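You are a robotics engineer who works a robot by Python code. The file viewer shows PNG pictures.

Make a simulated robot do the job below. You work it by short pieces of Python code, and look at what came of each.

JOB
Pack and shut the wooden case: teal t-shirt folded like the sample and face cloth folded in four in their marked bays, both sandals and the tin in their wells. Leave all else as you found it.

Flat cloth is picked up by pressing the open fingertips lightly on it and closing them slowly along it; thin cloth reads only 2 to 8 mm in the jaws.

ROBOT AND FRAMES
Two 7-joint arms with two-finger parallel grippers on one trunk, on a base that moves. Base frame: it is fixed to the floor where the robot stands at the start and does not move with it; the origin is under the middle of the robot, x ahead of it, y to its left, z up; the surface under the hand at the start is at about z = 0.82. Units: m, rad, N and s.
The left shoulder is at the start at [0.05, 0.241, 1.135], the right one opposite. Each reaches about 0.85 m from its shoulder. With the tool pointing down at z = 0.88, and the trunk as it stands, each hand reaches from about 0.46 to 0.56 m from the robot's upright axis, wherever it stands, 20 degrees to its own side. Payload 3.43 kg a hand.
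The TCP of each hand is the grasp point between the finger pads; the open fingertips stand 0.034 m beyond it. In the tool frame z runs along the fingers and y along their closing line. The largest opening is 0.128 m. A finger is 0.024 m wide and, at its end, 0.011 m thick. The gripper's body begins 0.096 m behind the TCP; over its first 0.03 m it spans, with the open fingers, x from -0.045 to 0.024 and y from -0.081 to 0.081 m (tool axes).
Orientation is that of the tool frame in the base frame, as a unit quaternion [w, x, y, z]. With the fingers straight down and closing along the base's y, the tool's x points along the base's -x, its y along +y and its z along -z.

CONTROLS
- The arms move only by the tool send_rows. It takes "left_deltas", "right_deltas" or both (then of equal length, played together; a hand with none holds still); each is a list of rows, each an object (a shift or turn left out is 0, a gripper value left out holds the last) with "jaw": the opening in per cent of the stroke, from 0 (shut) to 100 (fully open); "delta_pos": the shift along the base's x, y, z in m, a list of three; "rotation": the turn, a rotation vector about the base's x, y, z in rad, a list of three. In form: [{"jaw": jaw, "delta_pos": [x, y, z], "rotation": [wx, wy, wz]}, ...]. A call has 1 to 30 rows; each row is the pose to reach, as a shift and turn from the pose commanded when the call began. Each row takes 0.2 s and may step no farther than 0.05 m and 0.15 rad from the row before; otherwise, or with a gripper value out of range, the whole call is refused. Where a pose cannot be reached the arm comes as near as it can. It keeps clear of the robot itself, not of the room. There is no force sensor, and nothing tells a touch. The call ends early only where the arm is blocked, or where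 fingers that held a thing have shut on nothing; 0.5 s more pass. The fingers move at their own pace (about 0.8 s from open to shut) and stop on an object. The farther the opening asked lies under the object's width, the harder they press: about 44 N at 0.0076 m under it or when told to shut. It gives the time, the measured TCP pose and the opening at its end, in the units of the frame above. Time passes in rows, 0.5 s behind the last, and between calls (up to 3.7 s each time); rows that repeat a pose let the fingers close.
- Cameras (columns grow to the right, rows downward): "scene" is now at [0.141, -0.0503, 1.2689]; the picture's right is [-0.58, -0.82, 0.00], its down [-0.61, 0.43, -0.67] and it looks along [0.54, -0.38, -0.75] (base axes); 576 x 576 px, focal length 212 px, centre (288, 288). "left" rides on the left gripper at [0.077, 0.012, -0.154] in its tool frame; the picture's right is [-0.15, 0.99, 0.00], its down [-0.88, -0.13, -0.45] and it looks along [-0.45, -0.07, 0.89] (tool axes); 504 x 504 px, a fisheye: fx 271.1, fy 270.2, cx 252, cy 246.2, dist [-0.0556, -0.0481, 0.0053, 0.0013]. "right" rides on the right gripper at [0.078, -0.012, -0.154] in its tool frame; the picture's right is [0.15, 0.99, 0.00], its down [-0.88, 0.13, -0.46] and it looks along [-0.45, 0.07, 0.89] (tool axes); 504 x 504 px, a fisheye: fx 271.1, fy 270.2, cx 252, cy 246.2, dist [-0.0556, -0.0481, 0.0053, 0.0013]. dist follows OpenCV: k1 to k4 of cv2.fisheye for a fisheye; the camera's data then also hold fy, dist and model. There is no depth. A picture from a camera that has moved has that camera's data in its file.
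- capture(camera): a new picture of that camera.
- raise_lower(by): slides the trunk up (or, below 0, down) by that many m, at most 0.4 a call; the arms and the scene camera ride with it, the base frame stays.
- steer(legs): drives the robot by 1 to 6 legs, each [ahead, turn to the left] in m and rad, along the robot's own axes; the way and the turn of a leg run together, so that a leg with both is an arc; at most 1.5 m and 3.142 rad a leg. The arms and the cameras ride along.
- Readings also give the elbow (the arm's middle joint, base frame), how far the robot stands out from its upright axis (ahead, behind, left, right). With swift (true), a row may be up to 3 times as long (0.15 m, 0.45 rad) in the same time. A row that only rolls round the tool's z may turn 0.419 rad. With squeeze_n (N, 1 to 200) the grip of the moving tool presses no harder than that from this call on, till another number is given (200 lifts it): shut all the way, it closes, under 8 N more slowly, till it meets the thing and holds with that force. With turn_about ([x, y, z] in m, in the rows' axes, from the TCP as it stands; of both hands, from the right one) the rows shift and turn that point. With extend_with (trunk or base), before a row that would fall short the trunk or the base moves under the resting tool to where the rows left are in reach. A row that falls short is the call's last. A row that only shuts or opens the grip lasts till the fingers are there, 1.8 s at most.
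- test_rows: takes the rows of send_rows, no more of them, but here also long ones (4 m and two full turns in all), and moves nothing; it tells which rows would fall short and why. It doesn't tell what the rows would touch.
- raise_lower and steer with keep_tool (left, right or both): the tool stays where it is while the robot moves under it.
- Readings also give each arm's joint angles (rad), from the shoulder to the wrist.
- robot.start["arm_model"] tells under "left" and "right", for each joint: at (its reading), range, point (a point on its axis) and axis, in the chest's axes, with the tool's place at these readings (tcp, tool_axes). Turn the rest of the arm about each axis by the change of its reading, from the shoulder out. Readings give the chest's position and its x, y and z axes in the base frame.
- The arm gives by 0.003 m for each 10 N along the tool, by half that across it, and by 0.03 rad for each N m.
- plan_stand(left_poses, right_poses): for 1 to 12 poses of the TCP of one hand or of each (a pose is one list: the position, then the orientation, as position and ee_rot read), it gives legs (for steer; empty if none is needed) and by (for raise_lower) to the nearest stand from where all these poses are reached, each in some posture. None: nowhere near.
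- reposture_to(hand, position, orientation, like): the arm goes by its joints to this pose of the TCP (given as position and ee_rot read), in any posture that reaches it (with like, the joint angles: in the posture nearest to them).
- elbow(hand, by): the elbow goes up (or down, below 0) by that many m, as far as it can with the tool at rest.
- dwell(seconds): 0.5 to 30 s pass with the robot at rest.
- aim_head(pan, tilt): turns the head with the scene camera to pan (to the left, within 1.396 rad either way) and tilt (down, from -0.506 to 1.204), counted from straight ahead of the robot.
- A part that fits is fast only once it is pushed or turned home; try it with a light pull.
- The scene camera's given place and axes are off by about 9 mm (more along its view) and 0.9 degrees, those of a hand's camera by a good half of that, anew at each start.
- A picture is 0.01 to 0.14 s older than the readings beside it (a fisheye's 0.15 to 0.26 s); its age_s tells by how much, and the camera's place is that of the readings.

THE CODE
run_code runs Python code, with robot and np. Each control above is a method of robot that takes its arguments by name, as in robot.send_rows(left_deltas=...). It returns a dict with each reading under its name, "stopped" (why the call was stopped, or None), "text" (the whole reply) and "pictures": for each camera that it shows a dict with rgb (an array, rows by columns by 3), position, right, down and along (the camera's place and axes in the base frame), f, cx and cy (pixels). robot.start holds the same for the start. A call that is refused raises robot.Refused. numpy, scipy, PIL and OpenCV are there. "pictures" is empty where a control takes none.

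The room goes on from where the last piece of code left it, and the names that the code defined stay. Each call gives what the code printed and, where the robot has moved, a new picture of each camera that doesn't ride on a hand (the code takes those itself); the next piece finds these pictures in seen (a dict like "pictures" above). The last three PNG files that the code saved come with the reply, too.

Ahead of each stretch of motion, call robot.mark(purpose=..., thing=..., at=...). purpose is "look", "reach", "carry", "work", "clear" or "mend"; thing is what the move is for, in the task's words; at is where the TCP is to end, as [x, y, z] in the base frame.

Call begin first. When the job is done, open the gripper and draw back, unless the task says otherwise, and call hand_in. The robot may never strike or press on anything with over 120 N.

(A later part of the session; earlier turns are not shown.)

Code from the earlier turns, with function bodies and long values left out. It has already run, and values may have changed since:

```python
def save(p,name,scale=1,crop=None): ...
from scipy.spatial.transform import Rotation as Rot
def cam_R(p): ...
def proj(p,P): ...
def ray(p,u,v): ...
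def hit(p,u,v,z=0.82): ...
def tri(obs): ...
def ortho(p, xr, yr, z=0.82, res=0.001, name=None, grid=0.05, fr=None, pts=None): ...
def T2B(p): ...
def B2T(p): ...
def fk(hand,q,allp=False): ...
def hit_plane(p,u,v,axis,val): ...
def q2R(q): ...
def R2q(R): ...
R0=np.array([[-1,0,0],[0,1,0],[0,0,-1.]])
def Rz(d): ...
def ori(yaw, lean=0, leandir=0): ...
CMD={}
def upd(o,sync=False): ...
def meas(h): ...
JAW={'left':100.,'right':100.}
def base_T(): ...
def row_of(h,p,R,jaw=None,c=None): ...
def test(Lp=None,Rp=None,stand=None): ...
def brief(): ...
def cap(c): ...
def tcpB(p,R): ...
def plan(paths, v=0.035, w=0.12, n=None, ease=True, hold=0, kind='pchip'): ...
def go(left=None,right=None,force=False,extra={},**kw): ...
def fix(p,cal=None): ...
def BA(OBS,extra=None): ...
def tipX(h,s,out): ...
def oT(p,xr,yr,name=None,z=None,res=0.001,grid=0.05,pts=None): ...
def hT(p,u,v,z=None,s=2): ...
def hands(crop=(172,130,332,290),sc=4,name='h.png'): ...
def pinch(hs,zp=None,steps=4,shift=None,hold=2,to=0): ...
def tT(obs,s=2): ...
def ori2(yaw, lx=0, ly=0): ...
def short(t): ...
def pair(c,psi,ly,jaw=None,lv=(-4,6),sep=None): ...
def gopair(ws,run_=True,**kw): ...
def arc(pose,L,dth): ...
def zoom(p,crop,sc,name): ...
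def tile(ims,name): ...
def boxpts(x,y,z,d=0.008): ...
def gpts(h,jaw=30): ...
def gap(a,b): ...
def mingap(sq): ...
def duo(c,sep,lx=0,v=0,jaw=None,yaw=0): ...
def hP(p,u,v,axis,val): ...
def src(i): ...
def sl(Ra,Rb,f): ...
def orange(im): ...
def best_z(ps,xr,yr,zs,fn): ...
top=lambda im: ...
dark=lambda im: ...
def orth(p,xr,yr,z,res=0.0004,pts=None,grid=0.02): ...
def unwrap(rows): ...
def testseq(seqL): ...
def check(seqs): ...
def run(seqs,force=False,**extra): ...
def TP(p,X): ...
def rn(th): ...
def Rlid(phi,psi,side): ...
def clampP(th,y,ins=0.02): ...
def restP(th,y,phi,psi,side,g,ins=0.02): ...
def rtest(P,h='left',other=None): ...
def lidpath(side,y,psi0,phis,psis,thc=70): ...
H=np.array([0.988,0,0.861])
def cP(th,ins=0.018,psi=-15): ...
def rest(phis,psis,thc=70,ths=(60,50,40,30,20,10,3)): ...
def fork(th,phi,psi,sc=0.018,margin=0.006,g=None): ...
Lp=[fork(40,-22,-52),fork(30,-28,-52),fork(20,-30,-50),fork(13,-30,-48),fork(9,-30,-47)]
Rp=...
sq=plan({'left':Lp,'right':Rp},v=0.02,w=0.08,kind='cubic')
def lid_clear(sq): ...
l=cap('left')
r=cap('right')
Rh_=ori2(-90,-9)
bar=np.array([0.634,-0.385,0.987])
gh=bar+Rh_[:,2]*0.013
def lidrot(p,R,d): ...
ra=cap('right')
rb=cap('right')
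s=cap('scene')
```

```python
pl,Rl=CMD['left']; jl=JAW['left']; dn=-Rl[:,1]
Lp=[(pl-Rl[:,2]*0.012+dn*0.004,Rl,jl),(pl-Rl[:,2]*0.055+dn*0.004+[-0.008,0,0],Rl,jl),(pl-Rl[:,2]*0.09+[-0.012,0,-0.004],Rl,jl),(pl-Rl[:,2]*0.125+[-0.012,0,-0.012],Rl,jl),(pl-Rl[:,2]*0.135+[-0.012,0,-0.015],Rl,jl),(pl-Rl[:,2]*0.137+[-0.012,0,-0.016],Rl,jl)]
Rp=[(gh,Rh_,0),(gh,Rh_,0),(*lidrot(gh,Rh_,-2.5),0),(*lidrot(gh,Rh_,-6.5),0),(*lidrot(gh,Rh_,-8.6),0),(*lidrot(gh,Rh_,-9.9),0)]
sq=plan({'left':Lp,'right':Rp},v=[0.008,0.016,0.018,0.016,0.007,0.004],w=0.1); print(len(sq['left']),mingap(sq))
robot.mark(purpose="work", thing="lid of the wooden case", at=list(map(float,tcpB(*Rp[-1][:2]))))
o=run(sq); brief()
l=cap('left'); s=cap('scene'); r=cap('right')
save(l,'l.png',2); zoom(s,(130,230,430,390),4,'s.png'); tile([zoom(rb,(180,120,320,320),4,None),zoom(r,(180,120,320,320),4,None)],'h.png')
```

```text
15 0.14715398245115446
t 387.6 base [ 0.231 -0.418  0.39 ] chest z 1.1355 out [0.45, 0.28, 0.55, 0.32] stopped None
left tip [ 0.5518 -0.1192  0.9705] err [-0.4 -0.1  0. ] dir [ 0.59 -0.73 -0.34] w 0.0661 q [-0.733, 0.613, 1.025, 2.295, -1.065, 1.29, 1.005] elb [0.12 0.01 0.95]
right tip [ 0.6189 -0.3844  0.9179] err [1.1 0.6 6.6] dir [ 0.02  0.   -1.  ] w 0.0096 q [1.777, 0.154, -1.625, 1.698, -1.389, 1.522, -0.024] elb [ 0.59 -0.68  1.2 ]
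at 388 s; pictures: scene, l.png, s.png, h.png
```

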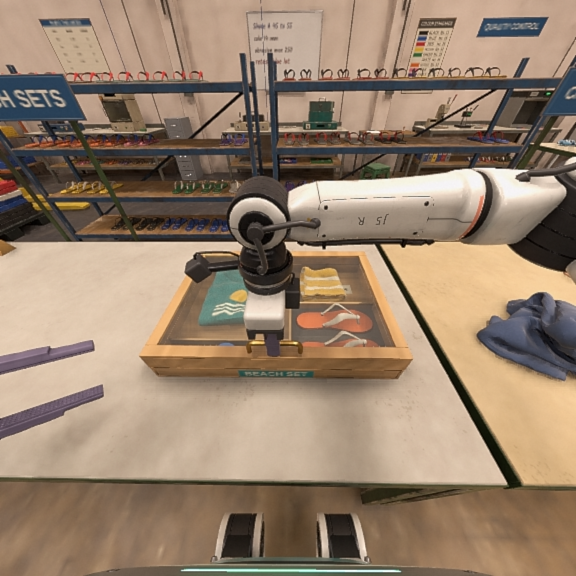

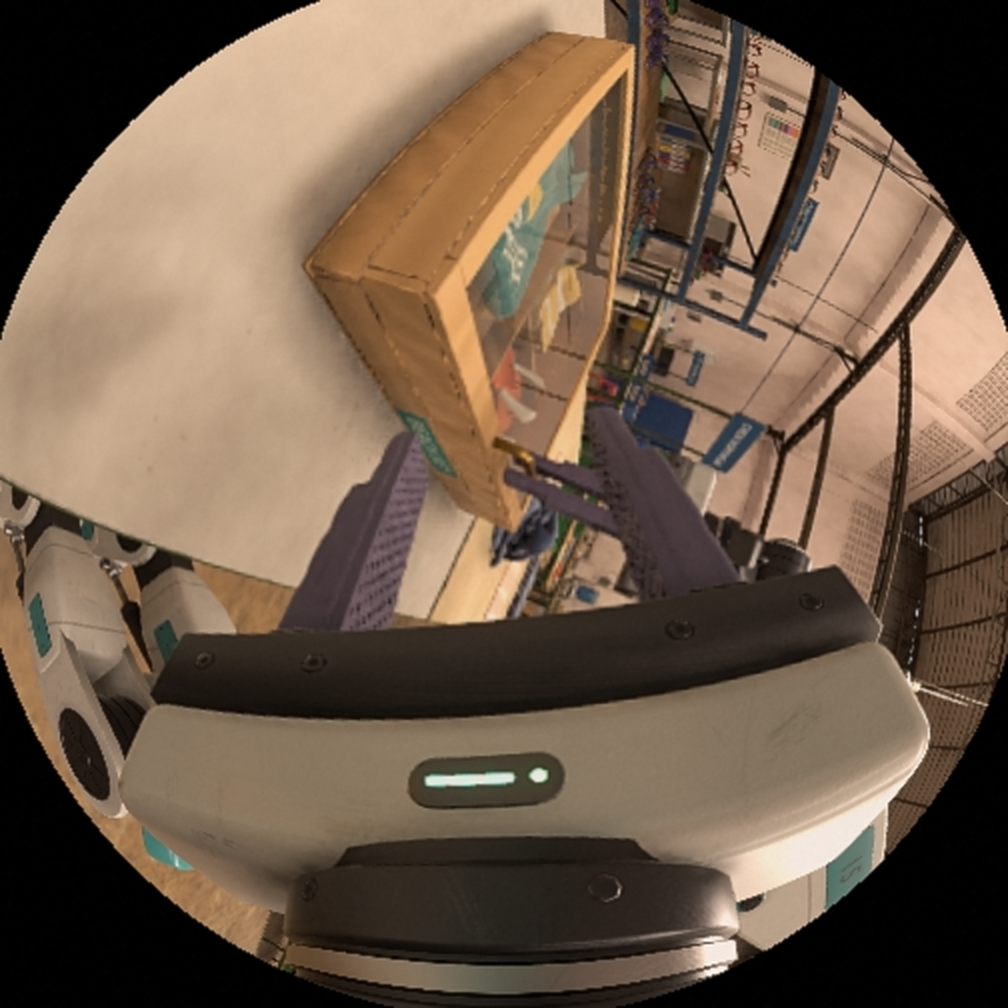

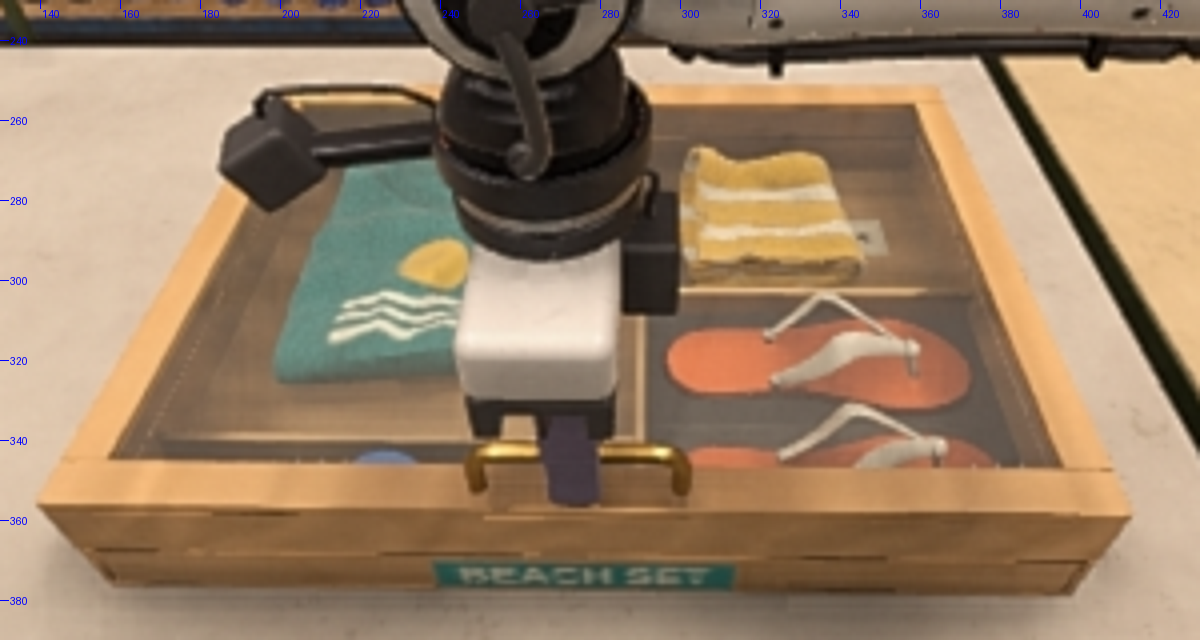

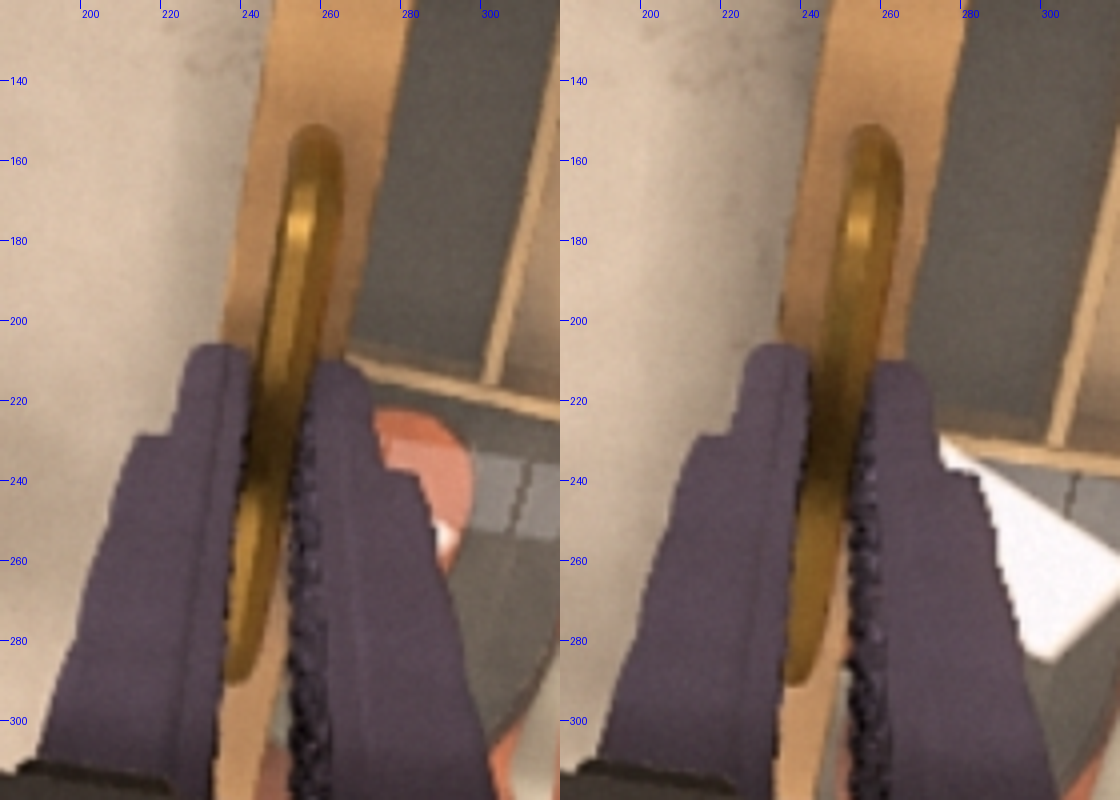

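```python
p,R=CMD['right']; pm=np.array([0.6186,-0.3846,0.9168]); Rv=ori2(-90,0,0)
robot.mark(purpose="clear", thing="lid of the wooden case", at=list(map(float,tcpB((0.53,-0.58,1.03),R0))))
o=run({'right':[(pm,Rv,0),(pm,Rv,30)]},force=True,squeeze_n=200)
pl,Rl=CMD['left']
Rp=[(pm+[0,0,0.045],Rv,45),((0.58,-0.47,1.015),ori2(-92),70),((0.54,-0.60,1.03),ori2(-95),90)]
Lp=[(pl+[-0.003,0.008,0.008],Rl,60),(pl+[-0.008,0.035,0.025],Rl,75),(pl+[-0.012,0.06,0.04],Rl,90)]
sq=plan({'left':Lp,'right':Rp},v=[0.018,0.035,0.035],kind='cubic'); print(mingap(sq))
o=run(sq); brief()
l=cap('left'); s=cap('scene'); r=cap('right')
save(s,'s.png',2); zoom(l,(120,0,340,260),4,'l.png'); save(r,'r.png',2)
```

```text
0.18154230626397047
t 391.5 base [ 0.231 -0.418  0.39 ] chest z 1.1351 out [0.38, 0.28, 0.61, 0.53] stopped None
left tip [ 0.5406 -0.0587  1.0102] err [ 0.3  0.4 -0.2] dir [ 0.59 -0.73 -0.34] w 0.1161 q [-0.721, 0.702, 1.215, 2.126, -0.92, 1.45, 1.005] elb [0.14 0.04 0.96]
right tip [ 0.5401 -0.6003  1.0296] err [ 0.1 -0.3 -0.4] dir [-0.  0. -1.] w 0.1159 q [1.981, 0.887, -1.395, 2.206, -1.056, 1.794, -0.073] elb [ 0.48 -0.88  1.22]
at 392 s; pictures: scene, s.png, l.png, r.png
```

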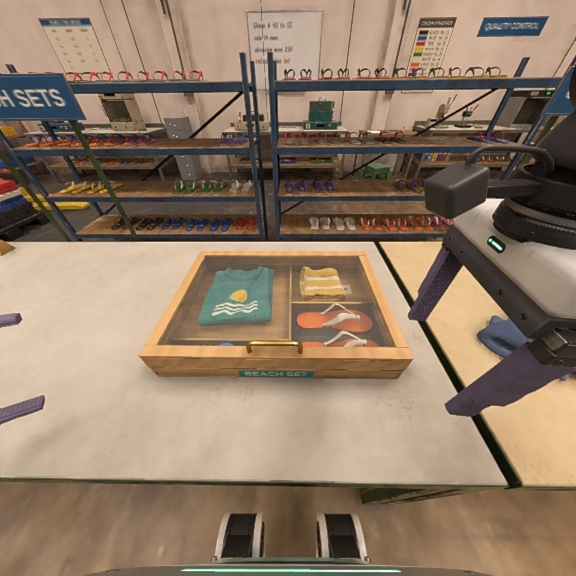

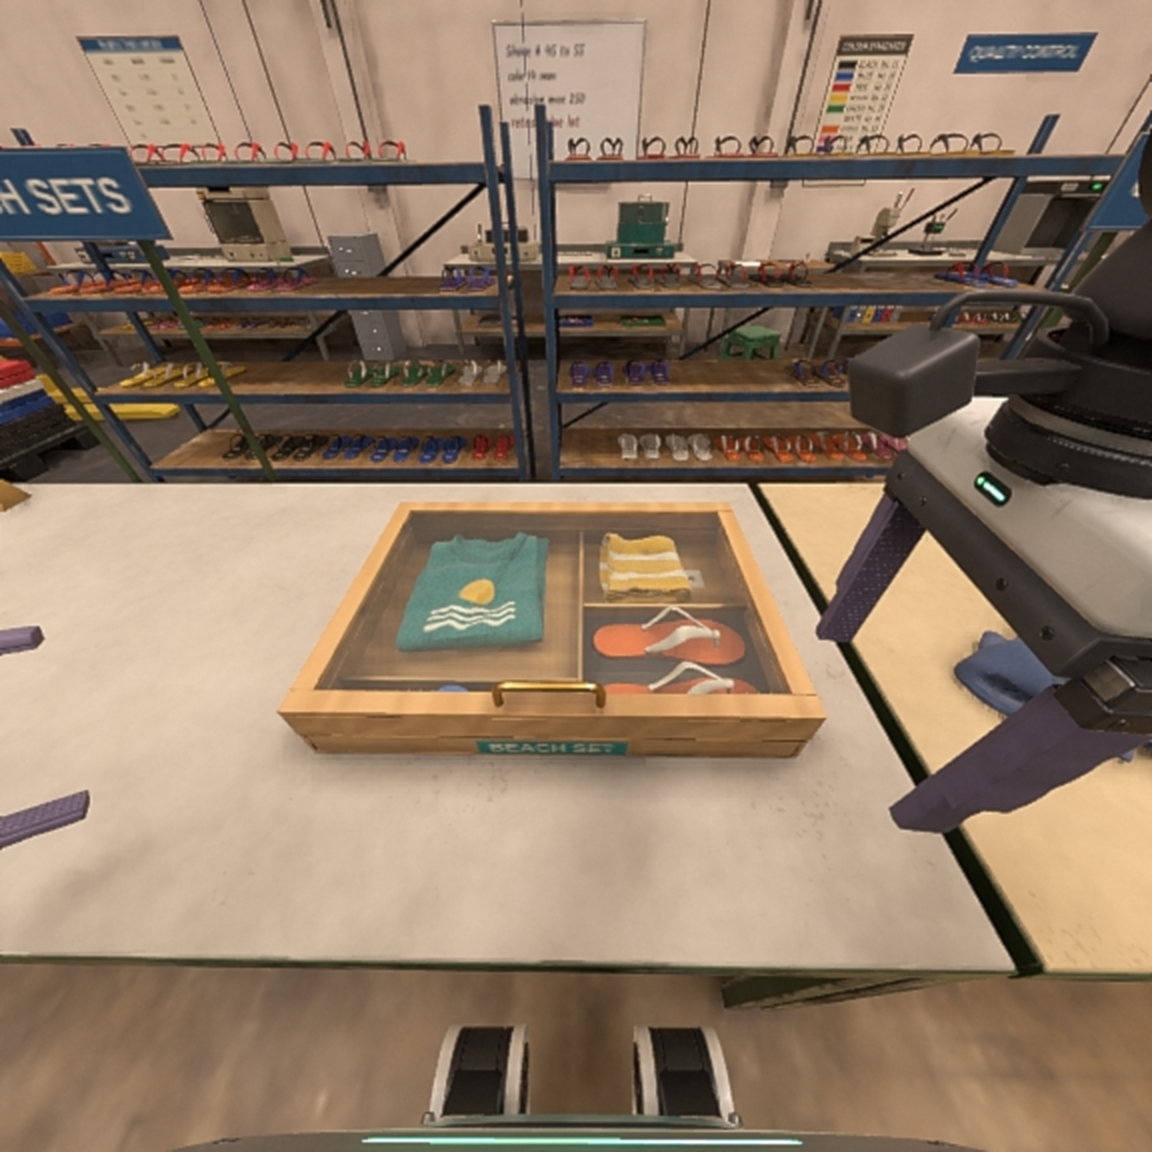

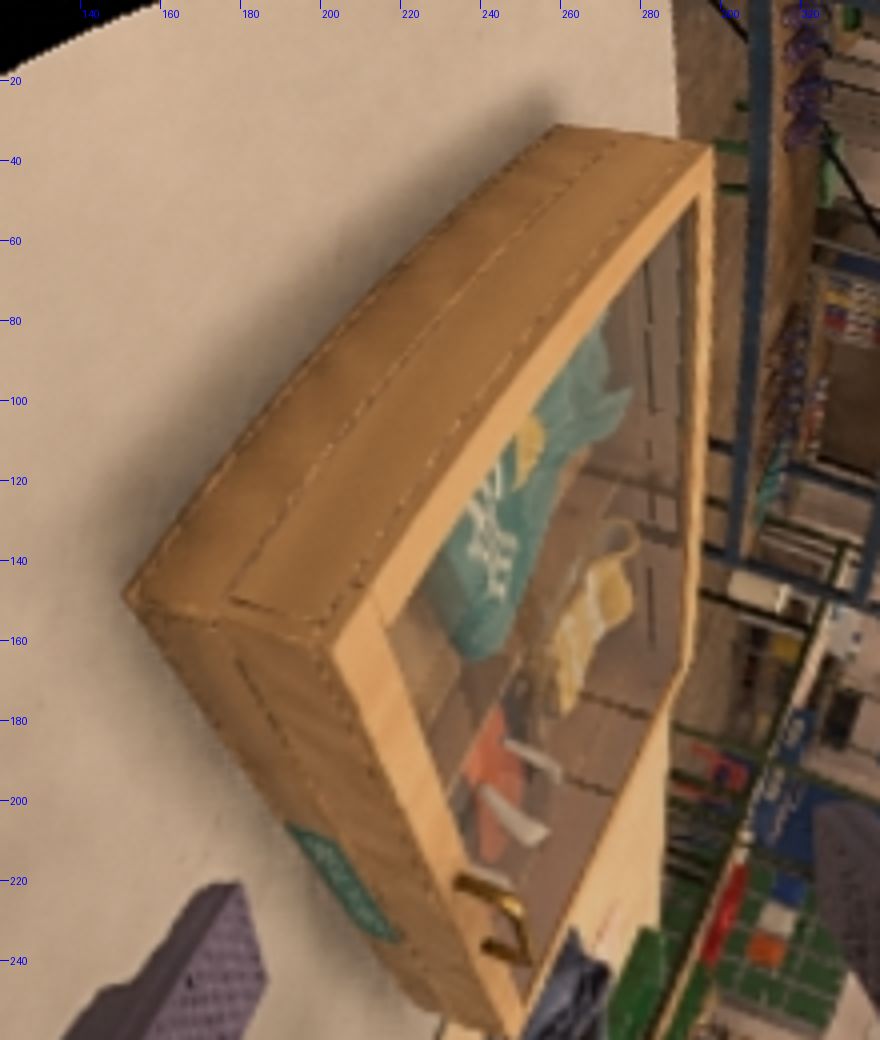

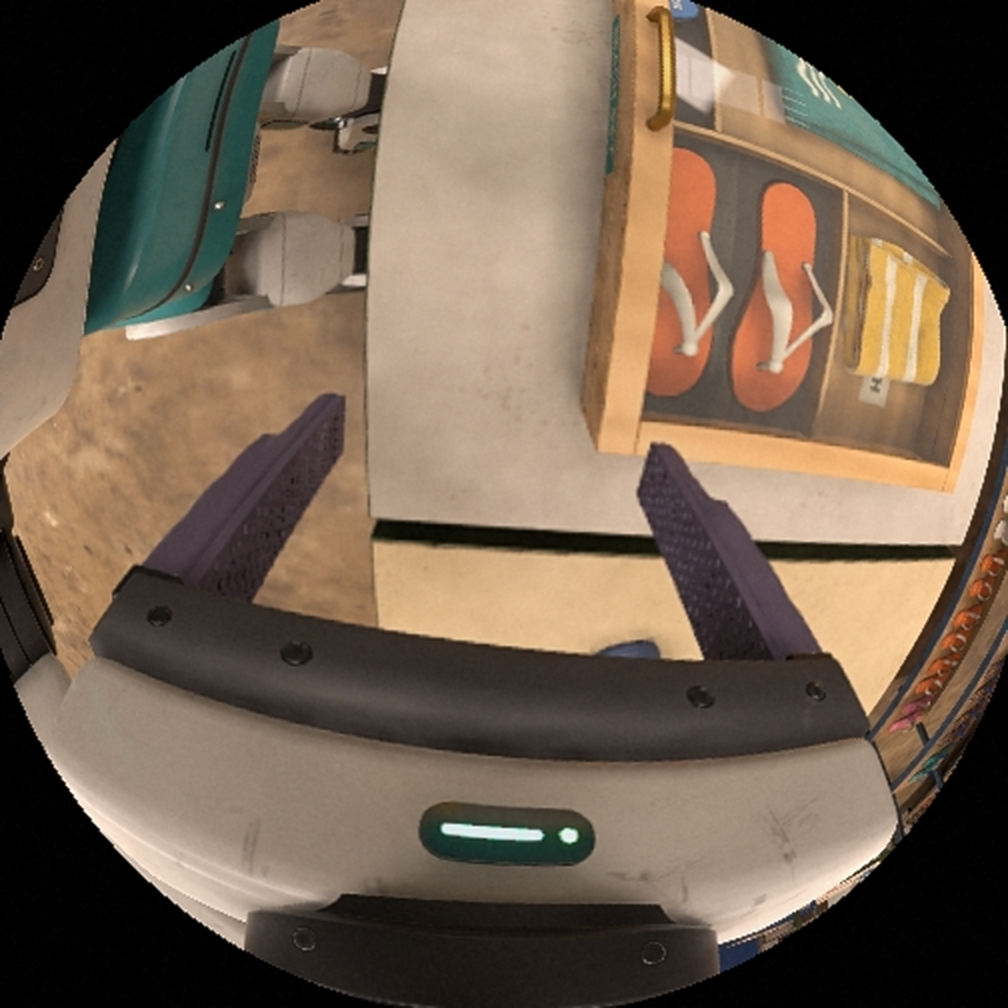

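Request:
hand_in()

```text
Handed in.
```

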